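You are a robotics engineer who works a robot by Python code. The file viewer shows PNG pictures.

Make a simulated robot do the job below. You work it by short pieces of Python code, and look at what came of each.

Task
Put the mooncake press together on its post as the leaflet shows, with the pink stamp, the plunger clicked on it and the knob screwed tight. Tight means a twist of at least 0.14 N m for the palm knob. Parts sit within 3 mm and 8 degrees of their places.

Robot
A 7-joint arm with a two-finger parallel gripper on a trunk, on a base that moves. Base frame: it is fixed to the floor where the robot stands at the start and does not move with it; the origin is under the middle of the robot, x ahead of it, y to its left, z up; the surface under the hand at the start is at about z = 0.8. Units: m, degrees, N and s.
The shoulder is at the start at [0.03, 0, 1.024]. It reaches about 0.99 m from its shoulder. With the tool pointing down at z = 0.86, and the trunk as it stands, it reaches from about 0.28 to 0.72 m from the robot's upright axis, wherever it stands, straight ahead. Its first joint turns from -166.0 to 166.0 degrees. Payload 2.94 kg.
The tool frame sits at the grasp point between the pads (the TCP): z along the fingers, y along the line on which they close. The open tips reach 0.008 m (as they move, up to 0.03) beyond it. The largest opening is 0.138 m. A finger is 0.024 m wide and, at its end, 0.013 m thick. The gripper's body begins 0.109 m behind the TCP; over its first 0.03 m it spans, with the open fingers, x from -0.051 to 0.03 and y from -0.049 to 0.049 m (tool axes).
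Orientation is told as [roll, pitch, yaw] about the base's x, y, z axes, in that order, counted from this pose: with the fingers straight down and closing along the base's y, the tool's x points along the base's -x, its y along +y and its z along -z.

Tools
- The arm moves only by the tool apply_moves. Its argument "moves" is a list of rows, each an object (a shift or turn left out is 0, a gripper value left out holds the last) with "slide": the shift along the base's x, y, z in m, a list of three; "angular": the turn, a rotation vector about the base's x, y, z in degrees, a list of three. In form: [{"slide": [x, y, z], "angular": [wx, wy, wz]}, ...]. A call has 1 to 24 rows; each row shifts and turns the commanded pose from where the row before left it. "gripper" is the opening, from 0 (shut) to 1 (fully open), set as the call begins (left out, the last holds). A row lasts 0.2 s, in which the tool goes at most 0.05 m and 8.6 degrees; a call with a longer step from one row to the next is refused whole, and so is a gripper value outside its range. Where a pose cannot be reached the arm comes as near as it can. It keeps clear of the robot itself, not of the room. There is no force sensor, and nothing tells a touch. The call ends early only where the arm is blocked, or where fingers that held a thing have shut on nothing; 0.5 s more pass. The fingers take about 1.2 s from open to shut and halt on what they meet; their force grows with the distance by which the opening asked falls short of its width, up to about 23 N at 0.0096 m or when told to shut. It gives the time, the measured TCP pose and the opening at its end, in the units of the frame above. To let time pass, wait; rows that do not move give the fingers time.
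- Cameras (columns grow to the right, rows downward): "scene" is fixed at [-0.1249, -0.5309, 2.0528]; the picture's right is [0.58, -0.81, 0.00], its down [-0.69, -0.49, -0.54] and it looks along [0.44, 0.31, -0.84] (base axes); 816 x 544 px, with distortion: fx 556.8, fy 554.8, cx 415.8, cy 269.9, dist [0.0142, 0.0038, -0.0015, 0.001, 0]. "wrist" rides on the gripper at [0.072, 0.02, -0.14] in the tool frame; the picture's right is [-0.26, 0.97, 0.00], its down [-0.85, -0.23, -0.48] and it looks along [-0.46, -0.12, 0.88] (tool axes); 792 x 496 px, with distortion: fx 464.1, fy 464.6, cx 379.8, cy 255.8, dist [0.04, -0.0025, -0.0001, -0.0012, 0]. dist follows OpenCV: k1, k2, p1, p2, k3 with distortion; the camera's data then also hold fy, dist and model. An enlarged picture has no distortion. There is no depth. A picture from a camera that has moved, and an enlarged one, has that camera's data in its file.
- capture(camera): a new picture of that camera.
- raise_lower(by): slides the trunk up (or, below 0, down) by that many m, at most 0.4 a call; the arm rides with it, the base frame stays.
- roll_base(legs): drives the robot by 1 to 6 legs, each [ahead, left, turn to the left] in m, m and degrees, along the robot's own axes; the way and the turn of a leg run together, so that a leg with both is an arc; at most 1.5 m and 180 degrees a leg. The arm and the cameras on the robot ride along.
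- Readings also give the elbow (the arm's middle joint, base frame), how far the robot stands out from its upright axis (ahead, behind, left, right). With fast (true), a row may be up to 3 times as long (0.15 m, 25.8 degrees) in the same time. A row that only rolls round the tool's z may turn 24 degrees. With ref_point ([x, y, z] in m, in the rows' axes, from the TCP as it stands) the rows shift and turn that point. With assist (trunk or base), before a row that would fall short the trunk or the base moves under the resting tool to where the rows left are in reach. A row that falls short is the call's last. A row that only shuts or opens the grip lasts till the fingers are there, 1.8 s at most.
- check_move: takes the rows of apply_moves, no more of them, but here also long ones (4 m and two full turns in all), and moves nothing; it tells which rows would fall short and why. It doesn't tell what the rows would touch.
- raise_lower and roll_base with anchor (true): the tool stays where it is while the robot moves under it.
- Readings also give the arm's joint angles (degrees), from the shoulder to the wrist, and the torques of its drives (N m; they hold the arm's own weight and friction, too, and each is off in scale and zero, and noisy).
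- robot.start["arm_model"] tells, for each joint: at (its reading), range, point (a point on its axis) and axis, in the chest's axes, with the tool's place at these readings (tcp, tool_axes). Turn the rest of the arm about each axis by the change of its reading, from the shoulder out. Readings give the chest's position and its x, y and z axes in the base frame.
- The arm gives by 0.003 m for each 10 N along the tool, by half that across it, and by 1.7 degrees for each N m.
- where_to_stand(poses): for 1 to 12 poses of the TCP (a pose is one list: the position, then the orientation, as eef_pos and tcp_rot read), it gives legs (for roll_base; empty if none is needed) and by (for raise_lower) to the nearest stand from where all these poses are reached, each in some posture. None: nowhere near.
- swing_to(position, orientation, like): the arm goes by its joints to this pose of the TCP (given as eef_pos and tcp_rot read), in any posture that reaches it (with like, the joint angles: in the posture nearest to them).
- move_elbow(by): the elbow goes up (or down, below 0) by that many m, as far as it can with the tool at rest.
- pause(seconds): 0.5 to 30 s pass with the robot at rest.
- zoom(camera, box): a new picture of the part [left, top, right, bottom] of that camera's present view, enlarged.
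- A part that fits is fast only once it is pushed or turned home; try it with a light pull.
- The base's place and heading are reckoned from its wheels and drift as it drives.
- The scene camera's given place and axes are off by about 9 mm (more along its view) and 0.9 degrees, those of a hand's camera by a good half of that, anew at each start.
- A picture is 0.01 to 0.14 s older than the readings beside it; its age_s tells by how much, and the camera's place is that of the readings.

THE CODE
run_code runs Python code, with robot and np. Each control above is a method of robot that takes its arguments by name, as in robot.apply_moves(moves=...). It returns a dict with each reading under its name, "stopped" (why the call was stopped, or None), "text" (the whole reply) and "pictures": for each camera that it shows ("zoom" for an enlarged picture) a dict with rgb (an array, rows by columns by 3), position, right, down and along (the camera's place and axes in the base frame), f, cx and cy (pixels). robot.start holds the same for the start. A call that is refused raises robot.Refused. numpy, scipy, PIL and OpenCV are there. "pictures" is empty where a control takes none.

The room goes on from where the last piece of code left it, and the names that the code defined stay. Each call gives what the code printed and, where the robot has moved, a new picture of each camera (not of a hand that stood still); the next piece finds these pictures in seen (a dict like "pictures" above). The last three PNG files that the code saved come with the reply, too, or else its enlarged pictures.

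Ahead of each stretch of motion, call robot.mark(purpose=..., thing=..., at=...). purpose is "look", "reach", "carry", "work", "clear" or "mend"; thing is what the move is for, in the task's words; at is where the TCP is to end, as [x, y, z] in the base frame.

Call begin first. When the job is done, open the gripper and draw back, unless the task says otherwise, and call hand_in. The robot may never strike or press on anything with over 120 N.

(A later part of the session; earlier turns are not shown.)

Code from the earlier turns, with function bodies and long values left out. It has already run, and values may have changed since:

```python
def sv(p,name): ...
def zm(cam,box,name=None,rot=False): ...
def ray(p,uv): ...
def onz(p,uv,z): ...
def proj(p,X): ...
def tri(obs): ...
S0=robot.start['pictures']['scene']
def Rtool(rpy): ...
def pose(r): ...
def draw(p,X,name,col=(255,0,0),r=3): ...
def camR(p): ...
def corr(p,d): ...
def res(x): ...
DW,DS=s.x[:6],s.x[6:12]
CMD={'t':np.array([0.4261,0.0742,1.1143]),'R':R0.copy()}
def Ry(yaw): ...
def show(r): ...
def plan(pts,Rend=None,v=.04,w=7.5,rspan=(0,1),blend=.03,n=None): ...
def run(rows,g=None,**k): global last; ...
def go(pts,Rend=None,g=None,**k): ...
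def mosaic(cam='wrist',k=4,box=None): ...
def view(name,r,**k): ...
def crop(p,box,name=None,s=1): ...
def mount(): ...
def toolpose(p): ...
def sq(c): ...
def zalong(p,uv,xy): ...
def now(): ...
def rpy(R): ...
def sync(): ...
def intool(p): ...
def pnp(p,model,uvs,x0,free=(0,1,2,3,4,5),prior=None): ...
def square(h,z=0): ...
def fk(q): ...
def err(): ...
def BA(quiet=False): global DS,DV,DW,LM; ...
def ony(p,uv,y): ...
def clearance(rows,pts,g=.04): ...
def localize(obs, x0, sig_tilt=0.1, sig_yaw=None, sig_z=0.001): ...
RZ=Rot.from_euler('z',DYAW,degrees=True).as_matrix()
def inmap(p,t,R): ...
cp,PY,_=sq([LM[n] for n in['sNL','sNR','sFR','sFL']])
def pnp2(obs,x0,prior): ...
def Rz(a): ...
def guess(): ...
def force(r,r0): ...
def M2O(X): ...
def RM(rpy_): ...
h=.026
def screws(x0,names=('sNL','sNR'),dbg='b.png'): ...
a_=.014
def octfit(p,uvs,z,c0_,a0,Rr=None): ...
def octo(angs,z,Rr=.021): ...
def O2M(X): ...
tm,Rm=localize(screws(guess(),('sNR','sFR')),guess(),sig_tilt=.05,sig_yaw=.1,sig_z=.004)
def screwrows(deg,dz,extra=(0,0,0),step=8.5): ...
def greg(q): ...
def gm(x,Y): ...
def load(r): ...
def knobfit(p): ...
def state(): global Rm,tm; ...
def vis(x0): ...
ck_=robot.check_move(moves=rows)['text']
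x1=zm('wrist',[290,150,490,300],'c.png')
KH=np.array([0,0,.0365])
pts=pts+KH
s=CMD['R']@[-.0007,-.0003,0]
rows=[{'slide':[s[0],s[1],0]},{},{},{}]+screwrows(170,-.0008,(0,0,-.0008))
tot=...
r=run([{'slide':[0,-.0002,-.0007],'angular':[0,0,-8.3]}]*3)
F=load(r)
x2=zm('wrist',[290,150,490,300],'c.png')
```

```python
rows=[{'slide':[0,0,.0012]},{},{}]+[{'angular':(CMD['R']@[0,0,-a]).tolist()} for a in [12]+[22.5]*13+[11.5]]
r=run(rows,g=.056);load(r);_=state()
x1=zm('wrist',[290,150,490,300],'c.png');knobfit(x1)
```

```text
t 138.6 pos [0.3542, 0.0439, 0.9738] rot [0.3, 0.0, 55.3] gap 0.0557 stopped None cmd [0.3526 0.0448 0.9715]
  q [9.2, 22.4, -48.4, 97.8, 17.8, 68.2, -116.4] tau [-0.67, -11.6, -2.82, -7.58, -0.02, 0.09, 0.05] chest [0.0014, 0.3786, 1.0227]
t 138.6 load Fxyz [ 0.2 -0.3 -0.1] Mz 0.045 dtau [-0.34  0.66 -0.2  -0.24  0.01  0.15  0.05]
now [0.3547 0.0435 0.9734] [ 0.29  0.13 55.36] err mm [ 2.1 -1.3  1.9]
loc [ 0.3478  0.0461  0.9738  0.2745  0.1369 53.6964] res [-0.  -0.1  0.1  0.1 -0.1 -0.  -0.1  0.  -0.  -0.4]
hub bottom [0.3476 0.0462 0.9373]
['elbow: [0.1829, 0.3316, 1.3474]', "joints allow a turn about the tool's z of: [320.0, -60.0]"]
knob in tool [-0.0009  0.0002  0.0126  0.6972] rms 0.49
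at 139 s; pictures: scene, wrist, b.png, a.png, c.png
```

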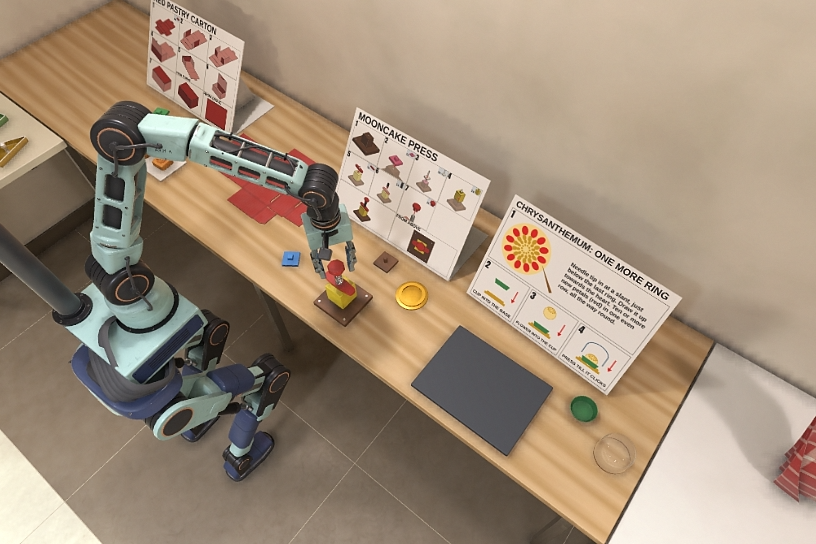

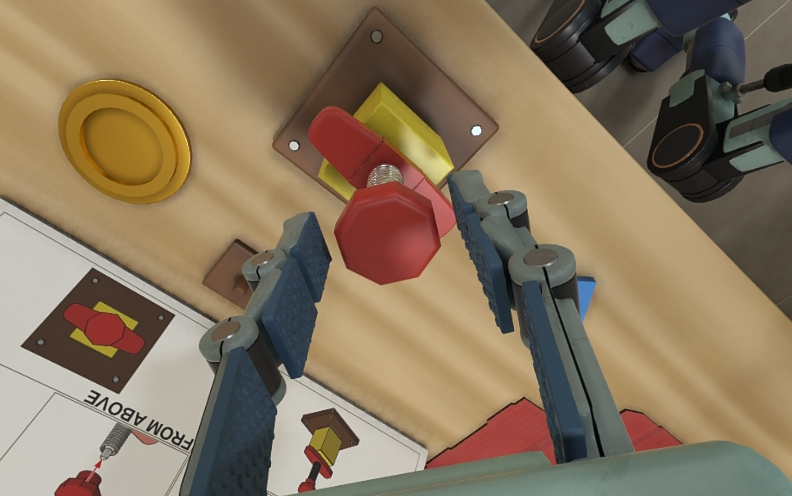

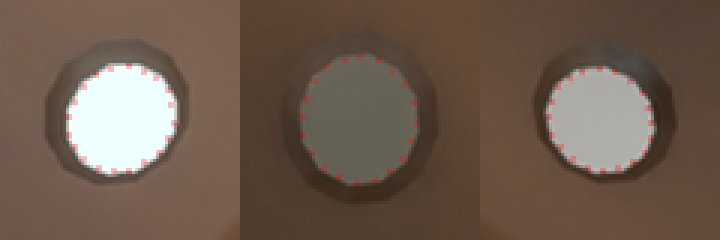

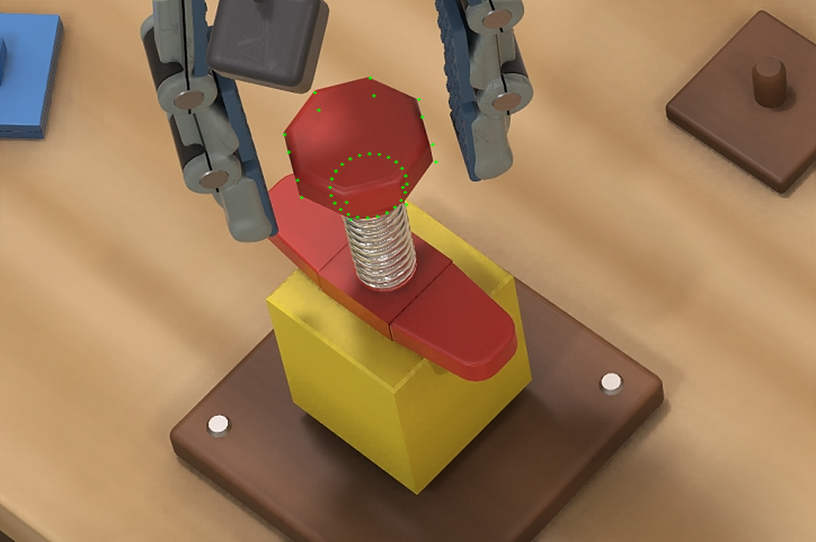

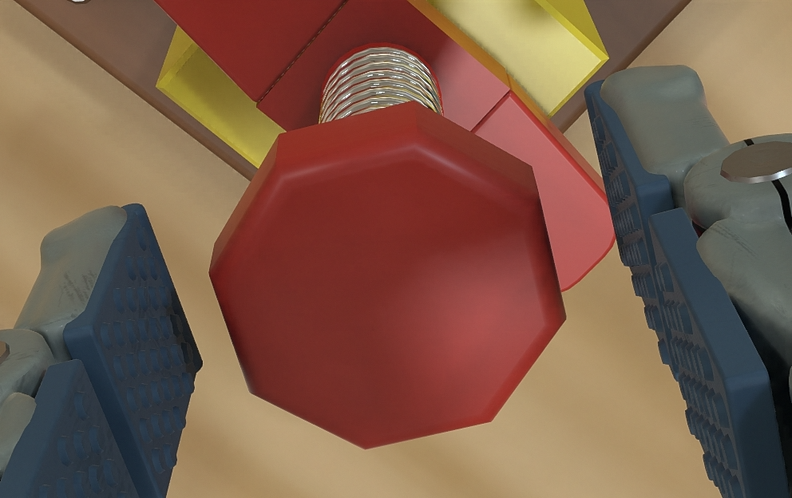

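```python
s=CMD['R']@[-.0006,.0003,0]
def turn(deg,dz=0,step=8.5):
    n=int(np.ceil(deg/step));rows=[{'slide':[0,0,0],'angular':[0,0,-deg/n]} for i in range(n)];rows[0]['slide']=[0,0,dz];return rows
r=run([{'slide':[s[0],s[1],0]},{},{},{}]+turn(34,-.001),g=0.);F=load(r);tot=34
while F[3]<.11 and tot<300 and not r['stopped']:
    r=run(turn(34,-.00012));F=load(r);tot+=34
print(tot);_=state();x2=zm('wrist',[290,150,490,300],'c.png');knobfit(x2);print(rpy(CMD['R']))
```

```text
t 141.1 pos [0.3555, 0.0456, 0.9723] rot [-0.1, 0.1, 21.1] gap 0.0414 stopped None cmd [0.3527 0.0455 0.9705]
  q [2.7, 25.2, -57.4, 98.6, 22.6, 68.7, -86.1] tau [-0.66, -10.5, -2.82, -5.47, -0.15, 0.46, 0.05] chest [-0.0015, 0.3797, 1.0236]
t 141.1 load Fxyz [ 1.1 -1.4  3.2] Mz 0.044 dtau [-0.33  1.23  0.53  1.67 -0.12  0.51  0.05]
t 142.3 pos [0.3544, 0.0444, 0.9728] rot [0.0, -0.1, -12.9] gap 0.0414 stopped None cmd [0.3527 0.0455 0.9704]
  q [-1.5, 28.9, -65.0, 98.6, 27.8, 70.5, -56.4] tau [-0.3, -11.1, -3.88, -6.79, -0.06, 0.37, 0.08] chest [-0.0015, 0.3795, 1.0236]
t 142.3 load Fxyz [ 0.5 -1.1 -0.2] Mz 0.072 dtau [ 0.03  0.46  0.24  0.09 -0.04  0.4   0.08]
t 143.4 pos [0.3547, 0.0444, 0.9727] rot [-0.2, 0.3, -47.0] gap 0.0414 stopped None cmd [0.3527 0.0455 0.9703]
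  q [-5.0, 34.0, -72.7, 98.2, 33.6, 73.6, -26.7] tau [-0.87, -11.06, -4.25, -5.62, 0.4, 0.52, 0.0] chest [0.001, 0.3787, 1.0232]
t 143.4 load Fxyz [-0.7 -1.9  1.9] Mz 0.009 dtau [-0.54  0.62  0.81  0.88  0.41  0.53 -0.  ]
t 144.6 pos [0.3539, 0.0453, 0.9718] rot [0.0, 0.0, -81.0] gap 0.0414 stopped None cmd [0.3527 0.0455 0.9702]
  q [-7.3, 39.2, -79.6, 98.6, 39.9, 76.8, 2.1] tau [-0.56, -10.67, -4.9, -5.37, -0.06, 0.35, 0.09] chest [0.0007, 0.3788, 1.0236]
t 144.6 load Fxyz [ 0.3 -1.1  2.6] Mz 0.077 dtau [-0.23  1.21  1.02  0.68 -0.09  0.36  0.09]
t 145.9 pos [0.3541, 0.0453, 0.9719] rot [0.3, 0.3, -114.9] gap 0.0414 stopped None cmd [0.3527 0.0455 0.97  ]
  q [-8.5, 45.7, -86.5, 98.5, 46.5, 81.6, 30.9] tau [0.03, -12.3, -6.03, -5.44, -0.16, 0.39, 0.02] chest [-0.0, 0.3792, 1.022]
t 145.9 load Fxyz [ 0.6 -1.2  0.2] Mz 0.008 dtau [ 0.36  0.08  0.82 -0.01 -0.21  0.41  0.02]
t 147.2 pos [0.3532, 0.0454, 0.9721] rot [0.5, -0.2, -148.7] gap 0.0414 stopped None cmd [0.3527 0.0455 0.9699]
  q [-9.3, 51.9, -92.1, 98.9, 52.1, 85.6, 60.8] tau [-0.35, -12.16, -6.66, -4.55, -0.11, 0.69, 0.06] chest [0.0001, 0.3795, 1.0245]
t 147.2 load Fxyz [ 0.5 -2.3  0.9] Mz 0.051 dtau [-0.02  0.74  0.93  0.24 -0.17  0.75  0.06]
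t 148.4 pos [0.3533, 0.0445, 0.973] rot [0.2, 0.0, 177.2] gap 0.0414 stopped None cmd [0.3527 0.0455 0.9698]
  q [-8.3, 57.4, -96.4, 98.6, 56.9, 90.5, 91.6] tau [-0.25, -13.06, -7.7, -4.33, -0.04, 0.55, 0.04] chest [0.0002, 0.3795, 1.0246]
t 148.4 load Fxyz [ 0.2 -1.9 -0.2] Mz 0.034 dtau [ 0.08  0.45  0.4  -0.18 -0.1   0.61  0.04]
t 149.5 pos [0.353, 0.045, 0.9727] rot [0.4, 0.2, 143.1] gap 0.0414 stopped None cmd [0.3527 0.0455 0.9697]
  q [-7.6, 62.9, -101.1, 98.7, 61.4, 95.3, 122.8] tau [-1.26, -13.7, -7.81, -3.92, 0.68, 0.59, 0.06] chest [-0.0004, 0.3795, 1.0231]
t 149.5 load Fxyz [-2.3 -2.   0.3] Mz 0.059 dtau [-0.93  0.31  0.67 -0.43  0.63  0.69  0.06]
t 150.6 pos [0.3535, 0.0459, 0.9705] rot [0.3, 0.5, 109.1] gap 0.0414 stopped None cmd [0.3527 0.0455 0.9696]
  q [-6.6, 67.3, -104.6, 98.7, 64.9, 99.4, 154.8] tau [0.18, -14.21, -8.7, -3.06, 0.18, 0.13, 0.03] chest [-0.0002, 0.3796, 1.023]
t 150.6 load Fxyz [-0.5 -0.6 -0.1] Mz 0.032 dtau [ 0.51  0.23 -0.03 -0.14  0.15  0.24  0.03]
306
now [0.3551 0.046  0.9713] [  0.29   0.32 109.06] err mm [2.4 0.6 1.7]
loc [  0.3476   0.0471   0.9718   0.2755   0.3021 108.8864] res [-0.2  0.2  0.3  0.3 -0.1 -0.4 -0.1 -0.1  0.   1. ]
hub bottom [0.3475 0.0469 0.9353]
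['elbow: [0.3611, 0.3914, 1.1698]', "joints allow a turn about the tool's z of: [20.0, -360.0]"]
knob in tool [-0.0002 -0.0003  0.0126  0.8976] rms 0.48
[  0.1402  -0.0732 109.332 ]
at 151 s; pictures: scene, wrist, b.png, a.png, c.png
```

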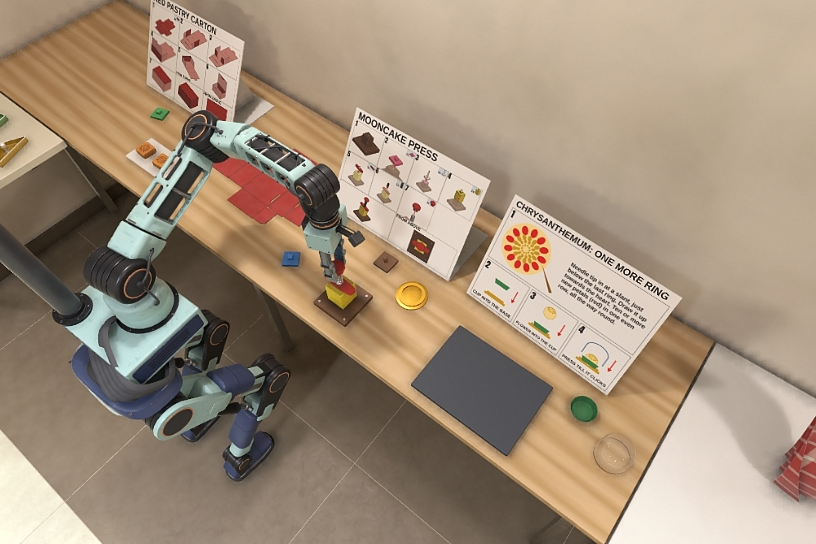

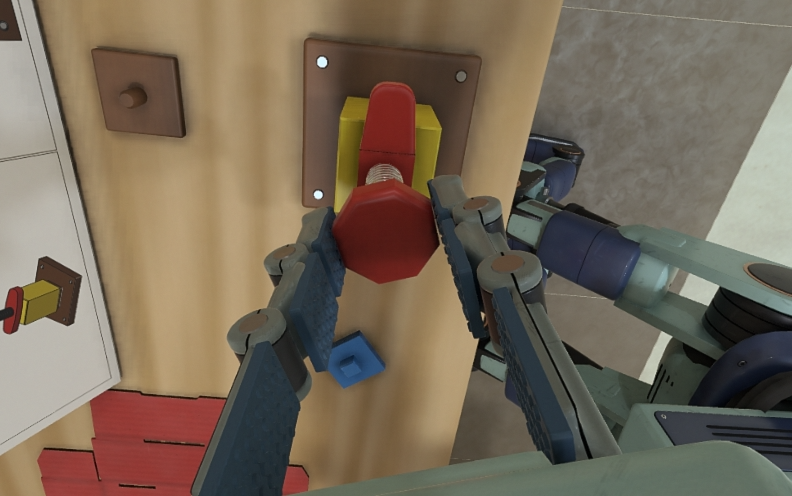

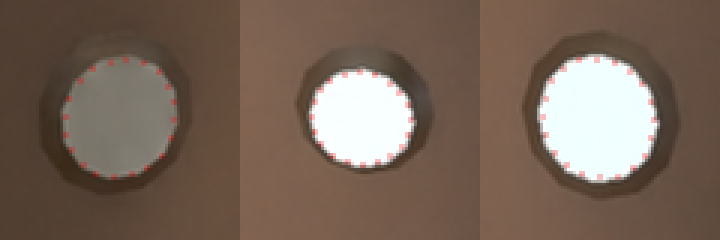

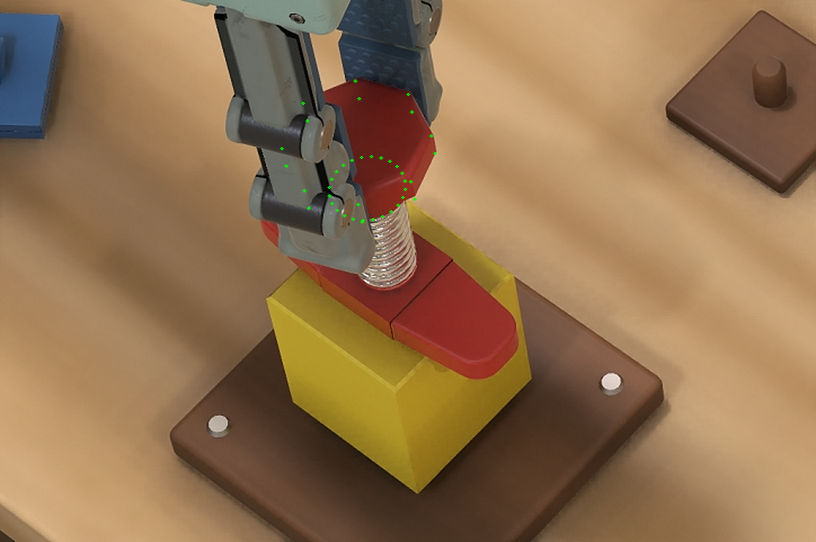

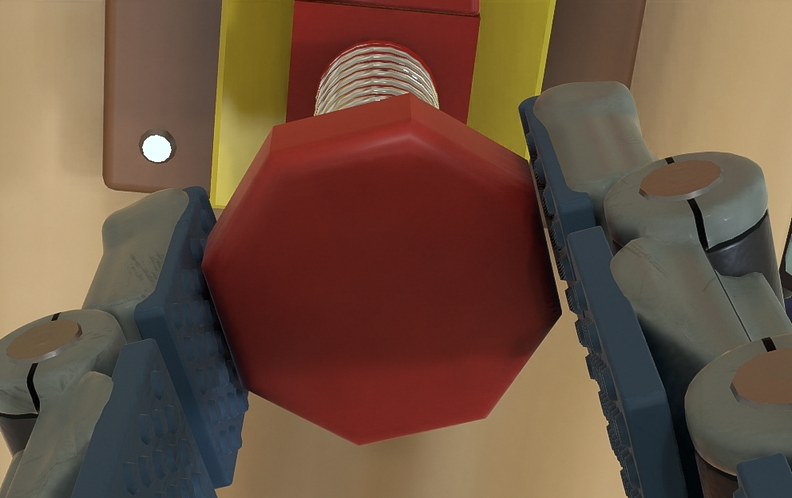

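```python
r=run([{'slide':[-.0004,-.0004,-.0008],'angular':[0,0,-8.5]}]);F=load(r)
if F[3]<.11:
    rows=[{}]+[{'angular':(CMD['R']@[0,0,-a]).tolist()} for a in [15]+[23.5]*14+[16.5]]
    r=run(rows,g=.056);load(r);sc=state()
    x1=zm('wrist',[290,150,490,300]);knobfit(x1);y2=zm('scene',[318,252,362,300],'c.png')
```

```text
t 151.2 pos [0.3531, 0.0448, 0.9717] rot [0.2, 0.1, 100.6] gap 0.0414 stopped None cmd [0.3523 0.0451 0.9688]
  q [-5.7, 69.1, -105.6, 98.6, 66.4, 101.2, 162.3] tau [-0.02, -14.38, -7.54, -2.49, -0.23, 0.14, 0.08] chest [0.0008, 0.3796, 1.0248]
t 151.2 load Fxyz [ 0.6 -0.9  2.1] Mz 0.073 dtau [ 0.31  0.28  1.19  0.18 -0.25  0.24  0.08]
t 155.2 pos [0.3538, 0.0442, 0.9704] rot [0.3, 0.4, 101.4] gap 0.0555 stopped None cmd [0.3523 0.0451 0.9688]
  q [15.4, 19.8, -39.2, 98.8, 13.3, 66.0, -158.6] tau [0.14, -13.06, -1.67, -7.82, -0.11, -0.06, -0.01] chest [-0.0004, 0.3792, 1.0241]
t 155.2 load Fxyz [ 0.2  0.  -1. ] Mz -0.018 dtau [ 0.47 -0.41  0.25 -0.34 -0.1   0.04 -0.01]
now [0.3557 0.0452 0.9712] [  0.23   0.31 101.41] err mm [3.5 0.1 2.5]
loc [ 0.3472  0.0467  0.9692  0.2363  0.3038 99.3221] res [-0.   0.1  0.  -0.1  0.  -0.  -0.5 -0.9]
hub bottom [0.3471 0.0465 0.9327]
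['elbow: [0.1679, 0.3216, 1.354]', "joints allow a turn about the tool's z of: [360.0, -20.0]"]
knob in tool [-0.0017 -0.0005  0.0125  0.6968] rms 0.26
at 155 s; pictures: scene, wrist, b.png, a.png, c.png
```

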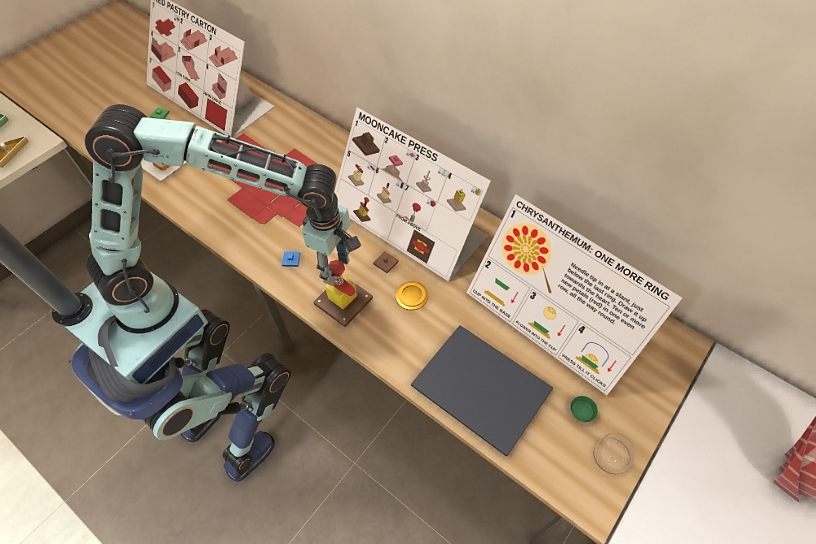

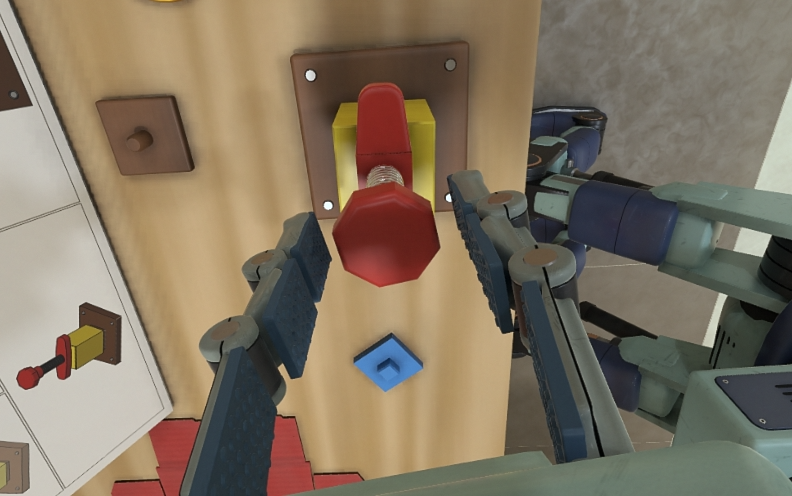

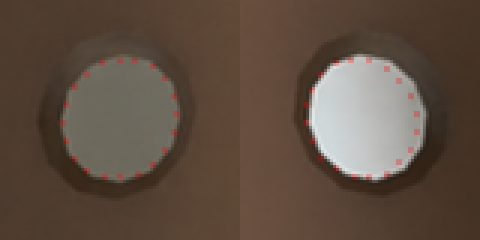

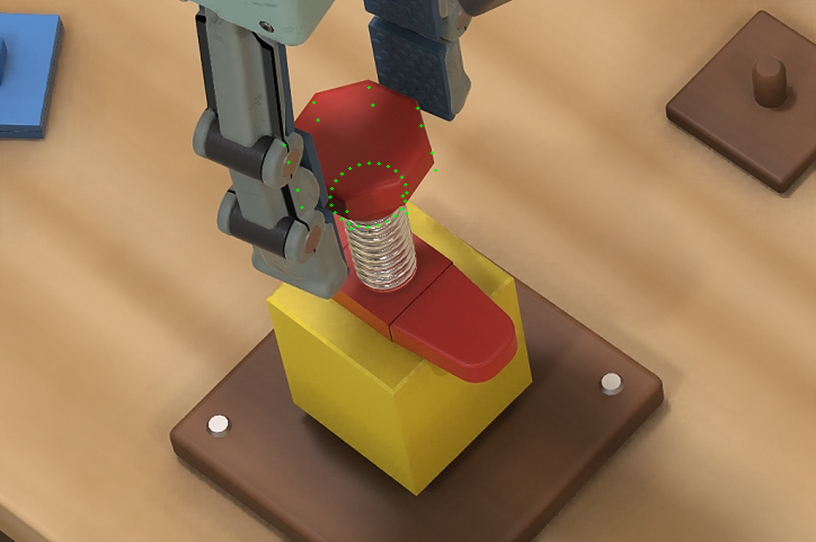

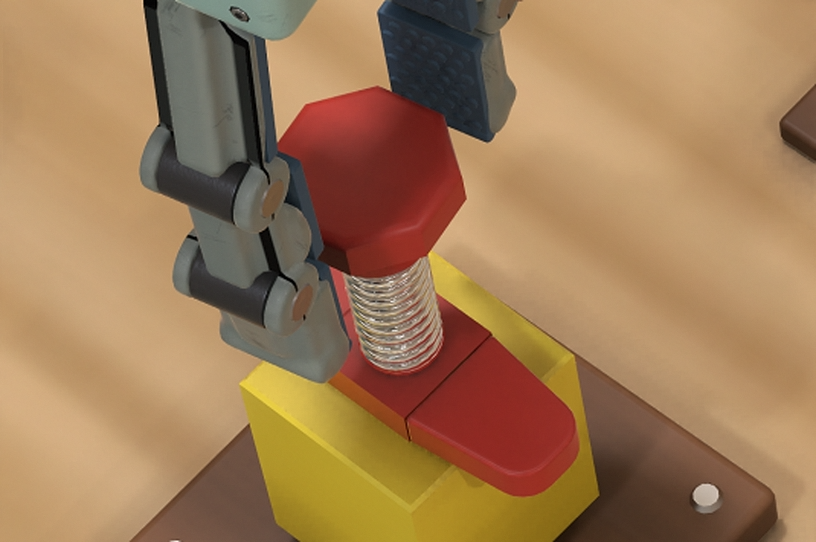

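```python
pts=pts-KH;KH=np.array([0,0,.035]);pts=pts+KH
s=CMD['R']@[-.0006,-.0002,0]
r=run([{'slide':[s[0],s[1],0]},{},{},{}]+turn(34,-.001),g=0.);F=load(r);tot=34
while F[3]<.115 and tot<335 and not r['stopped']:
    r=run(turn(34,-.0002));F=load(r);tot+=34
print(tot);_=state();x2=zm('wrist',[290,150,490,300],'c.png');knobfit(x2);print(rpy(CMD['R']))
```

```text
t 157.7 pos [0.3539, 0.0456, 0.9704] rot [0.1, 0.2, 67.2] gap 0.0408 stopped None cmd [0.3524 0.0457 0.9678]
  q [10.0, 21.6, -46.5, 98.8, 16.6, 66.8, -127.1] tau [-0.72, -11.56, -2.47, -7.33, -0.03, 0.07, 0.06] chest [-0.0005, 0.3791, 1.0242]
t 157.7 load Fxyz [ 0.2 -0.3  0.5] Mz 0.052 dtau [-0.39  0.69 -0.02  0.03  0.    0.15  0.06]
t 158.8 pos [0.3541, 0.0452, 0.9703] rot [-0.1, 0.1, 33.3] gap 0.0408 stopped None cmd [0.3524 0.0457 0.9676]
  q [4.9, 24.1, -54.1, 98.7, 20.8, 67.9, -96.7] tau [-0.77, -10.98, -2.54, -5.71, -0.04, 0.43, 0.06] chest [-0.0005, 0.3792, 1.024]
t 158.8 load Fxyz [ 0.7 -1.5  2.6] Mz 0.054 dtau [-0.44  0.92  0.54  1.5  -0.01  0.49  0.06]
t 160.1 pos [0.3545, 0.0445, 0.9698] rot [0.0, 0.0, -1.0] gap 0.0408 stopped None cmd [0.3524 0.0457 0.9674]
  q [0.2, 27.7, -62.2, 98.6, 26.0, 69.8, -66.8] tau [-0.13, -11.03, -3.45, -6.87, 0.04, 0.19, -0.01] chest [-0.0005, 0.3792, 1.0237]
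t 160.1 load Fxyz [ 0.  -0.7  0.6] Mz -0.013 dtau [ 0.2   0.63  0.41  0.09  0.06  0.22 -0.01]
t 161.2 pos [0.3542, 0.0444, 0.9697] rot [-0.1, 0.0, -35.1] gap 0.0408 stopped None cmd [0.3524 0.0457 0.9672]
  q [-3.8, 31.9, -69.6, 98.8, 31.4, 71.8, -37.1] tau [0.16, -10.51, -3.93, -5.74, 0.1, 0.34, 0.07] chest [-0.0005, 0.3792, 1.0243]
t 161.2 load Fxyz [ 0.1 -1.1  2.6] Mz 0.073 dtau [0.49 1.08 0.75 0.91 0.11 0.36 0.07]
t 162.4 pos [0.353, 0.0449, 0.9694] rot [-0.2, 0.0, -69.0] gap 0.0408 stopped None cmd [0.3524 0.0457 0.967 ]
  q [-6.9, 37.8, -77.7, 98.7, 38.0, 75.6, -8.4] tau [-0.06, -11.21, -4.28, -5.14, 0.08, 0.58, -0.01] chest [-0.0005, 0.3791, 1.0239]
t 162.4 load Fxyz [ 0.1 -1.9  2.6] Mz -0.01 dtau [ 0.27  0.59  1.42  1.03  0.08  0.59 -0.01]
t 163.6 pos [0.353, 0.0449, 0.9693] rot [0.3, 0.1, -103.0] gap 0.0408 stopped None cmd [0.3524 0.0457 0.9668]
  q [-8.3, 43.6, -84.1, 99.0, 44.5, 79.4, 20.4] tau [0.0, -10.87, -5.42, -5.34, 0.09, 0.33, 0.05] chest [-0.0006, 0.3794, 1.024]
t 163.6 load Fxyz [-0.1 -1.   2.5] Mz 0.043 dtau [0.33 1.32 1.14 0.29 0.05 0.35 0.05]
t 164.9 pos [0.353, 0.0447, 0.9691] rot [0.4, 0.1, -137.0] gap 0.0408 stopped None cmd [0.3524 0.0457 0.9666]
  q [-9.0, 49.5, -89.8, 99.2, 50.2, 83.6, 50.3] tau [-1.22, -11.01, -5.53, -4.07, 0.43, 0.35, 0.05] chest [-0.0008, 0.3794, 1.024]
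t 164.9 load Fxyz [-1.2 -1.3  5. ] Mz 0.048 dtau [-0.89  1.66  1.79  0.97  0.37  0.39  0.05]
t 166.3 pos [0.3538, 0.0451, 0.9681] rot [0.4, 0.0, -170.1] gap 0.0408 stopped None cmd [0.3524 0.0457 0.9664]
  q [-8.7, 55.8, -94.9, 98.9, 55.4, 88.6, 79.8] tau [-0.56, -12.34, -6.31, -3.83, 0.38, 0.78, 0.57] chest [-0.0007, 0.3792, 1.0239]
t 166.3 load Fxyz [-1.2 -2.6  2.8] Mz 0.561 dtau [-0.23  0.99  1.66  0.51  0.33  0.84  0.57]
272
now [0.3547 0.0464 0.9688] [   0.37   -0.1  -170.03] err mm [2.4 0.7 2.4]
loc [   0.3475    0.0465    0.9701    0.3733   -0.0982 -170.989 ] res [-0.   0.   0.  -0.  -0.   0.   0.2  0.3]
hub bottom [0.3474 0.0463 0.9351]
['elbow: [0.3285, 0.3979, 1.2277]', "joints allow a turn about the tool's z of: [100.0, -290.0]"]
knob in tool [-0.0003 -0.0003  0.0111 -0.013 ] rms 0.52
[   0.1395   -0.0744 -170.668 ]
at 166 s; pictures: scene, wrist, b.png, a.png, c.png
```

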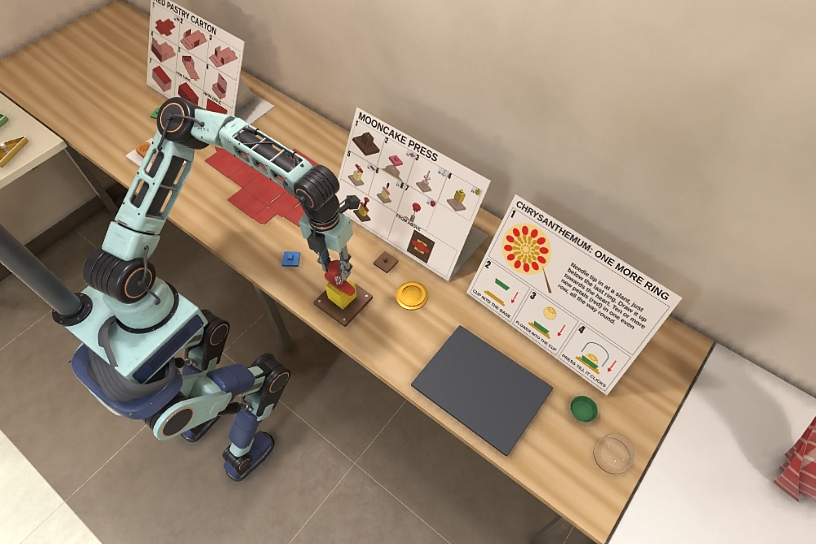

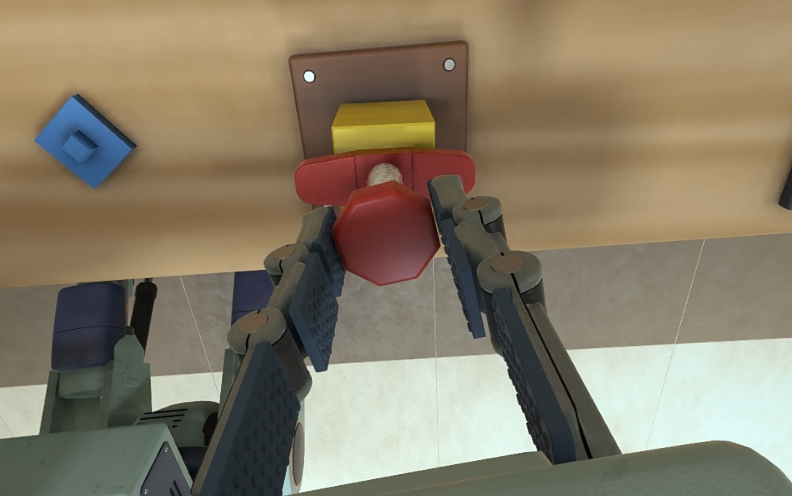

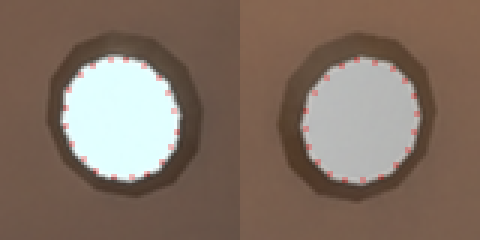

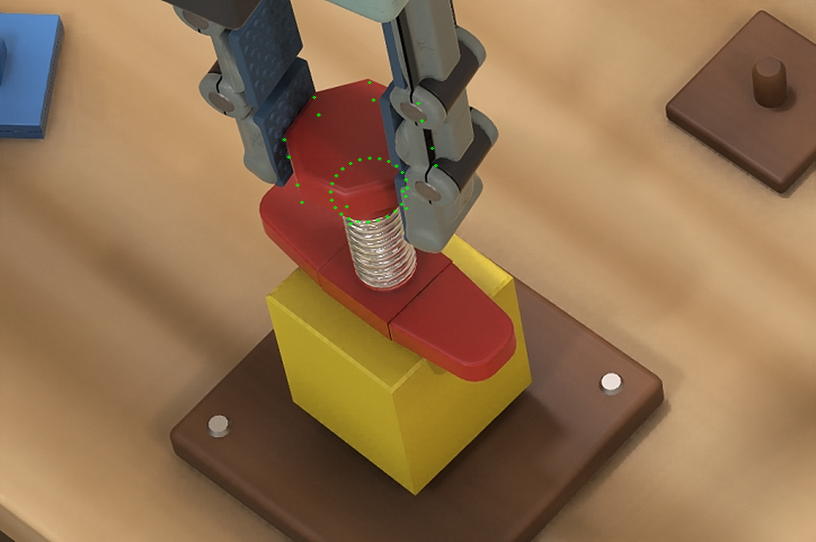

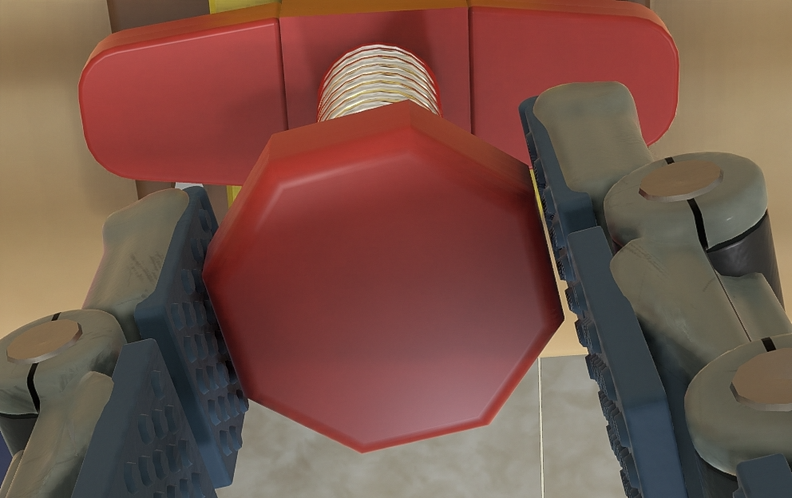

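```python
z1=zm('wrist',[270,30,500,220],'a.png');z2=zm('scene',[318,266,366,314],'b.png')
```

```text
at 166 s; pictures: a.png, b.png
```

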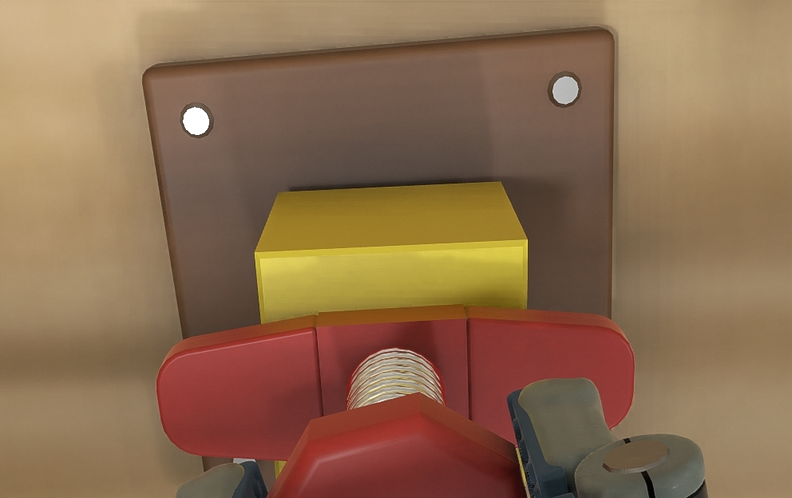

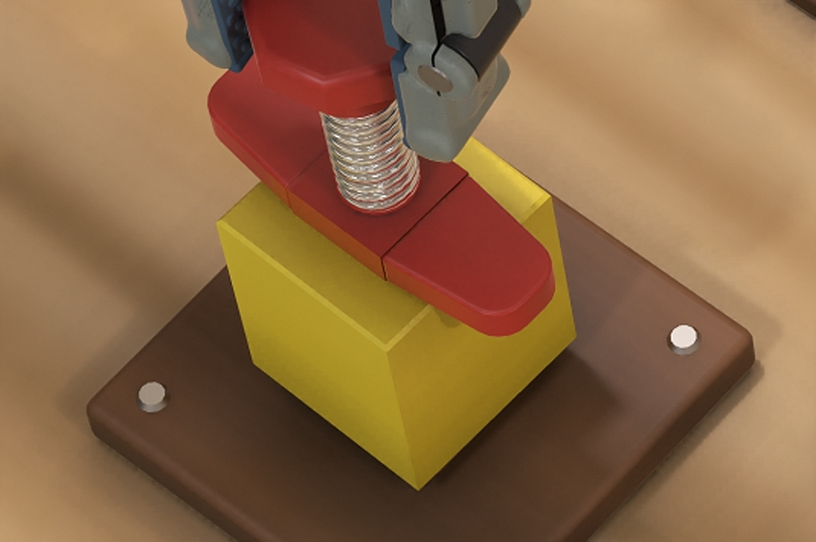

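```python
Wm=inmap(z1,tm,Rm);S=corr(z2,DS)
ob2=[(S,(-h,h,.0612),(216,222)),(S,(-h,-h,.0612),(387,351)),(S,(h,-h,.0612),(551,196)),(S,(-h,h,0),(253,362)),(S,(h,-h,0),(577,336)),(S,(-h,-h,0),(419,491)),(Wm,(h,h,0),(278,192)),(Wm,(h,-h,0),(501,181)),(Wm,(h,h,.0612),(255,251)),(Wm,(h,-h,.0612),(528,239))]
xs,e_=pnp2(ob2,[.347,.046,.82,0,0,-2],[.01]*3+[2,2,5]);print('sleeve',xs,e_,'post yaw',PY)
ob3=[(S,(-a_,a_,0),(287,186)),(S,(-a_,-a_,0),(382,256)),(S,(a_,-a_,0),(468,173)),(Wm,(a_,a_,0),(315,327)),(Wm,(a_,-a_,0),(468,319))]
xb,e_=pnp2(ob3,[.347,.046,.892,0,0,-2],[.01]*3+[.5,.5,5]);print('bar',xb,e_)
```

```text
sleeve [ 0.3469  0.0459  0.8205 -0.1385  0.2877 -4.0113] [ 0.9 -0.5  0.2  0.8  0.6 -0.6  0.9  0.4 -0.4  0.9 -0.4 -1.1  0.6 -0.4
 -0.8  0.4 -0.1  0.7 -0.7  0.5 -0.  -0.   0.  -0.1  0.1 -0.4] post yaw -2.1248597960907247
bar [ 0.3476  0.0464  0.8931  0.2559  0.2221 -3.5742] [ 0.5  0.6 -1.5  0.4  1.  -1.3  1.8  0.  -1.7  0.1  0.1  0.   0.1  0.5
  0.4 -0.3]
at 166 s; pictures: none, as the robot has not moved
```

```python
end=CMD['t']+[0,.05,.13]
robot.mark(purpose='clear',thing='palm knob',at=end.tolist())
r=run([{}]+plan([CMD['t']+[0,0,.08],end],v=.035),g=.09);load(r)
f1=zm('scene',[305,250,385,326],'a.png');f2=zm('wrist',[300,10,580,200],'b.png')
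Sn=robot.capture(camera='scene')['pictures']['scene']
sv((.5*Sn['rgb']+.5*S0['rgb']).astype(np.uint8),'c.png')
```

```text
t 169.1 pos [0.3541, 0.0965, 1.0984] rot [0.1, 0.0, -170.6] gap 0.0899 stopped None cmd [0.3524 0.0957 1.0964]
  q [-17.4, 45.7, -104.5, 89.6, 44.8, 100.5, 89.3] tau [0.11, -10.59, -6.31, -5.65, 0.06, 0.08, 0.04] chest [-0.0004, 0.3792, 1.0243]
t 169.1 load Fxyz [-0.1 -0.4 -0. ] Mz 0.034 dtau [ 0.44  0.58  0.31 -0.45  0.    0.14  0.04]
at 169 s; pictures: scene, wrist, a.png, b.png, c.png
```

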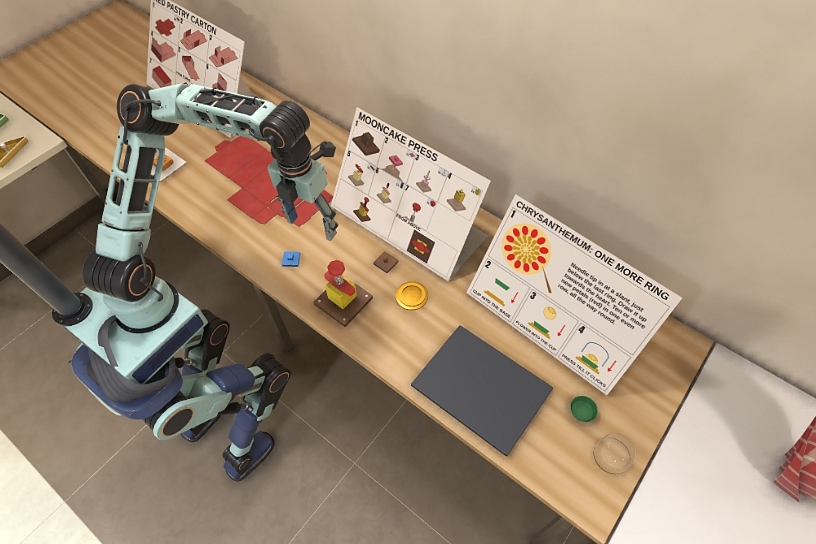

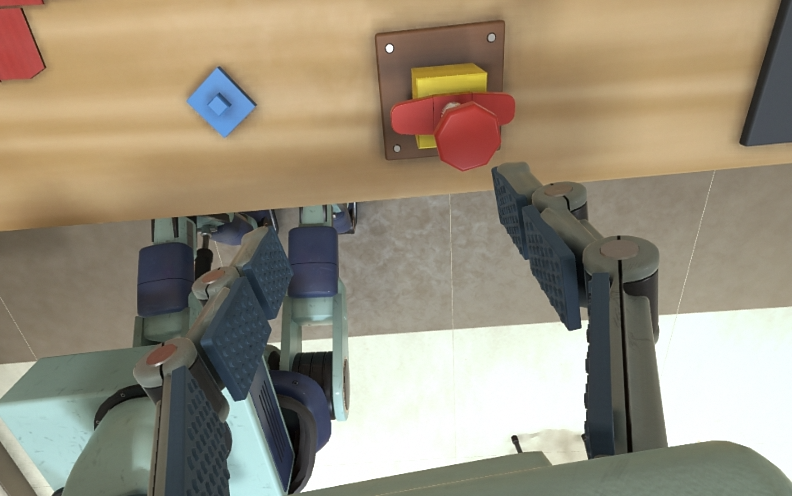

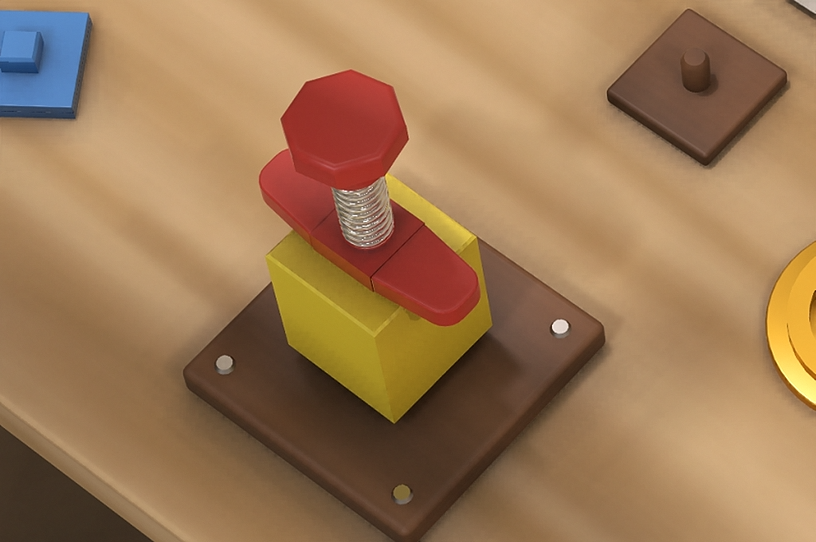

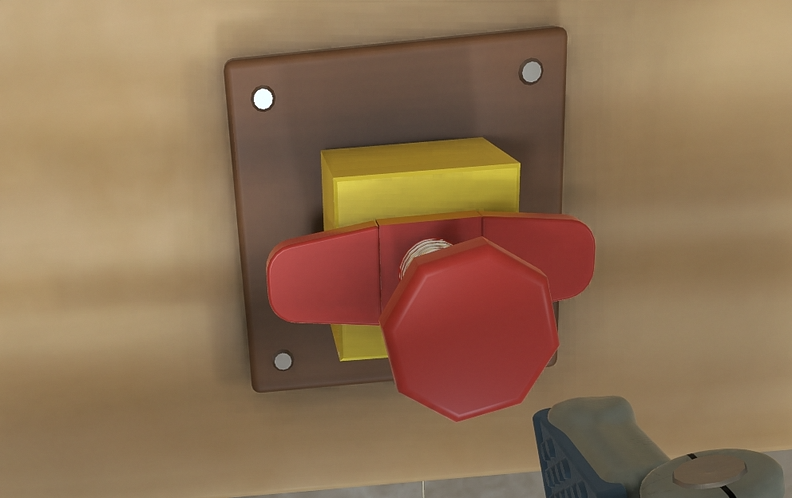

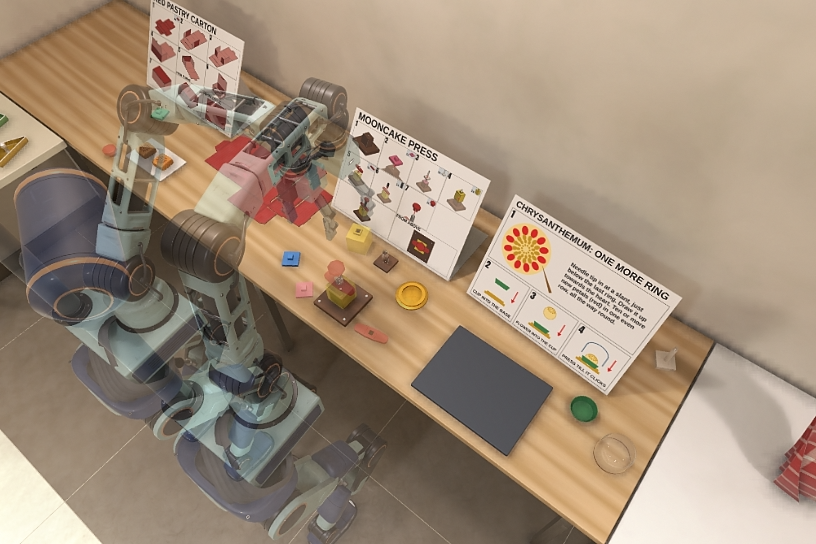

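```python
t,R=toolpose(f2);g_=np.r_[O2M(t),rpy(RZ.T@R)]
tm,Rm=localize([('sFL',f2,(263,99)),('sFR',f2,(532,72)),('sNL',f2,(283,362))],g_,sig_tilt=.1,sig_yaw=1,sig_z=.002)
Wm=inmap(f2,tm,Rm);S=corr(f1,DS)
ob2=[(S,(-h,h,.0612),(265,255)),(S,(-h,-h,.0612),(375,335)),(S,(h,-h,.0612),(476,238)),(S,(-h,h,0),(288,343)),(S,(h,-h,0),(493,326)),(S,(-h,-h,0),(394,423)),(Wm,(h,h,0),(320,152)),(Wm,(h,-h,0),(483,137)),(Wm,(h,h,.0612),(333,177)),(Wm,(h,-h,.0612),(521,162)),(Wm,(-h,h,.0612),(340,361))]
print('sleeve',pnp2(ob2,[.347,.046,.82,0,0,-2],[.01]*3+[2,2,5]))
ob3=[(S,(-a_,a_,0),(310,232)),(S,(-a_,-a_,0),(371,276)),(S,(a_,-a_,0),(425,224)),(Wm,(a_,a_,0),(379,227)),(Wm,(a_,-a_,0),(482,216))]
print('bar',pnp2(ob3,[.347,.046,.892,0,0,-2],[.01]*3+[.5,.5,5]))
```

```text
loc [   0.3478    0.0979    1.0982    0.0671    0.0992 -171.8571] res [-0.1  0.3  0.2 -0.  -0.1 -0.3  0.   0.  -0.1 -0. ]
sleeve (array([ 0.347 ,  0.0463,  0.8203,  0.1306,  0.3265, -3.1492]), array([ 0.5, -0. , -0.2,  1.2,  1. , -1.8,  0.3,  0.7, -0.9, -0.7, -0.1,
        0.1,  0.9, -0.9, -0.8,  1.3,  0.5,  0.1, -0.7,  0.5,  0. , -0.4,
       -0. ,  0. ,  0. ,  0.1,  0.2, -0.2]))
bar (array([ 0.3475,  0.0463,  0.8929,  0.3264,  0.3302, -2.3149]), array([ 0.1,  1.5, -0.9,  0.4, -0.3, -1.9,  0.9, -1.1, -0.3,  0.5,  0.1,
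        0. ,  0.1,  0.7,  0.7, -0.1]))
at 169 s; pictures: none, as the robot has not moved
```

Request:
hand_in()

```text
Handed in.
```

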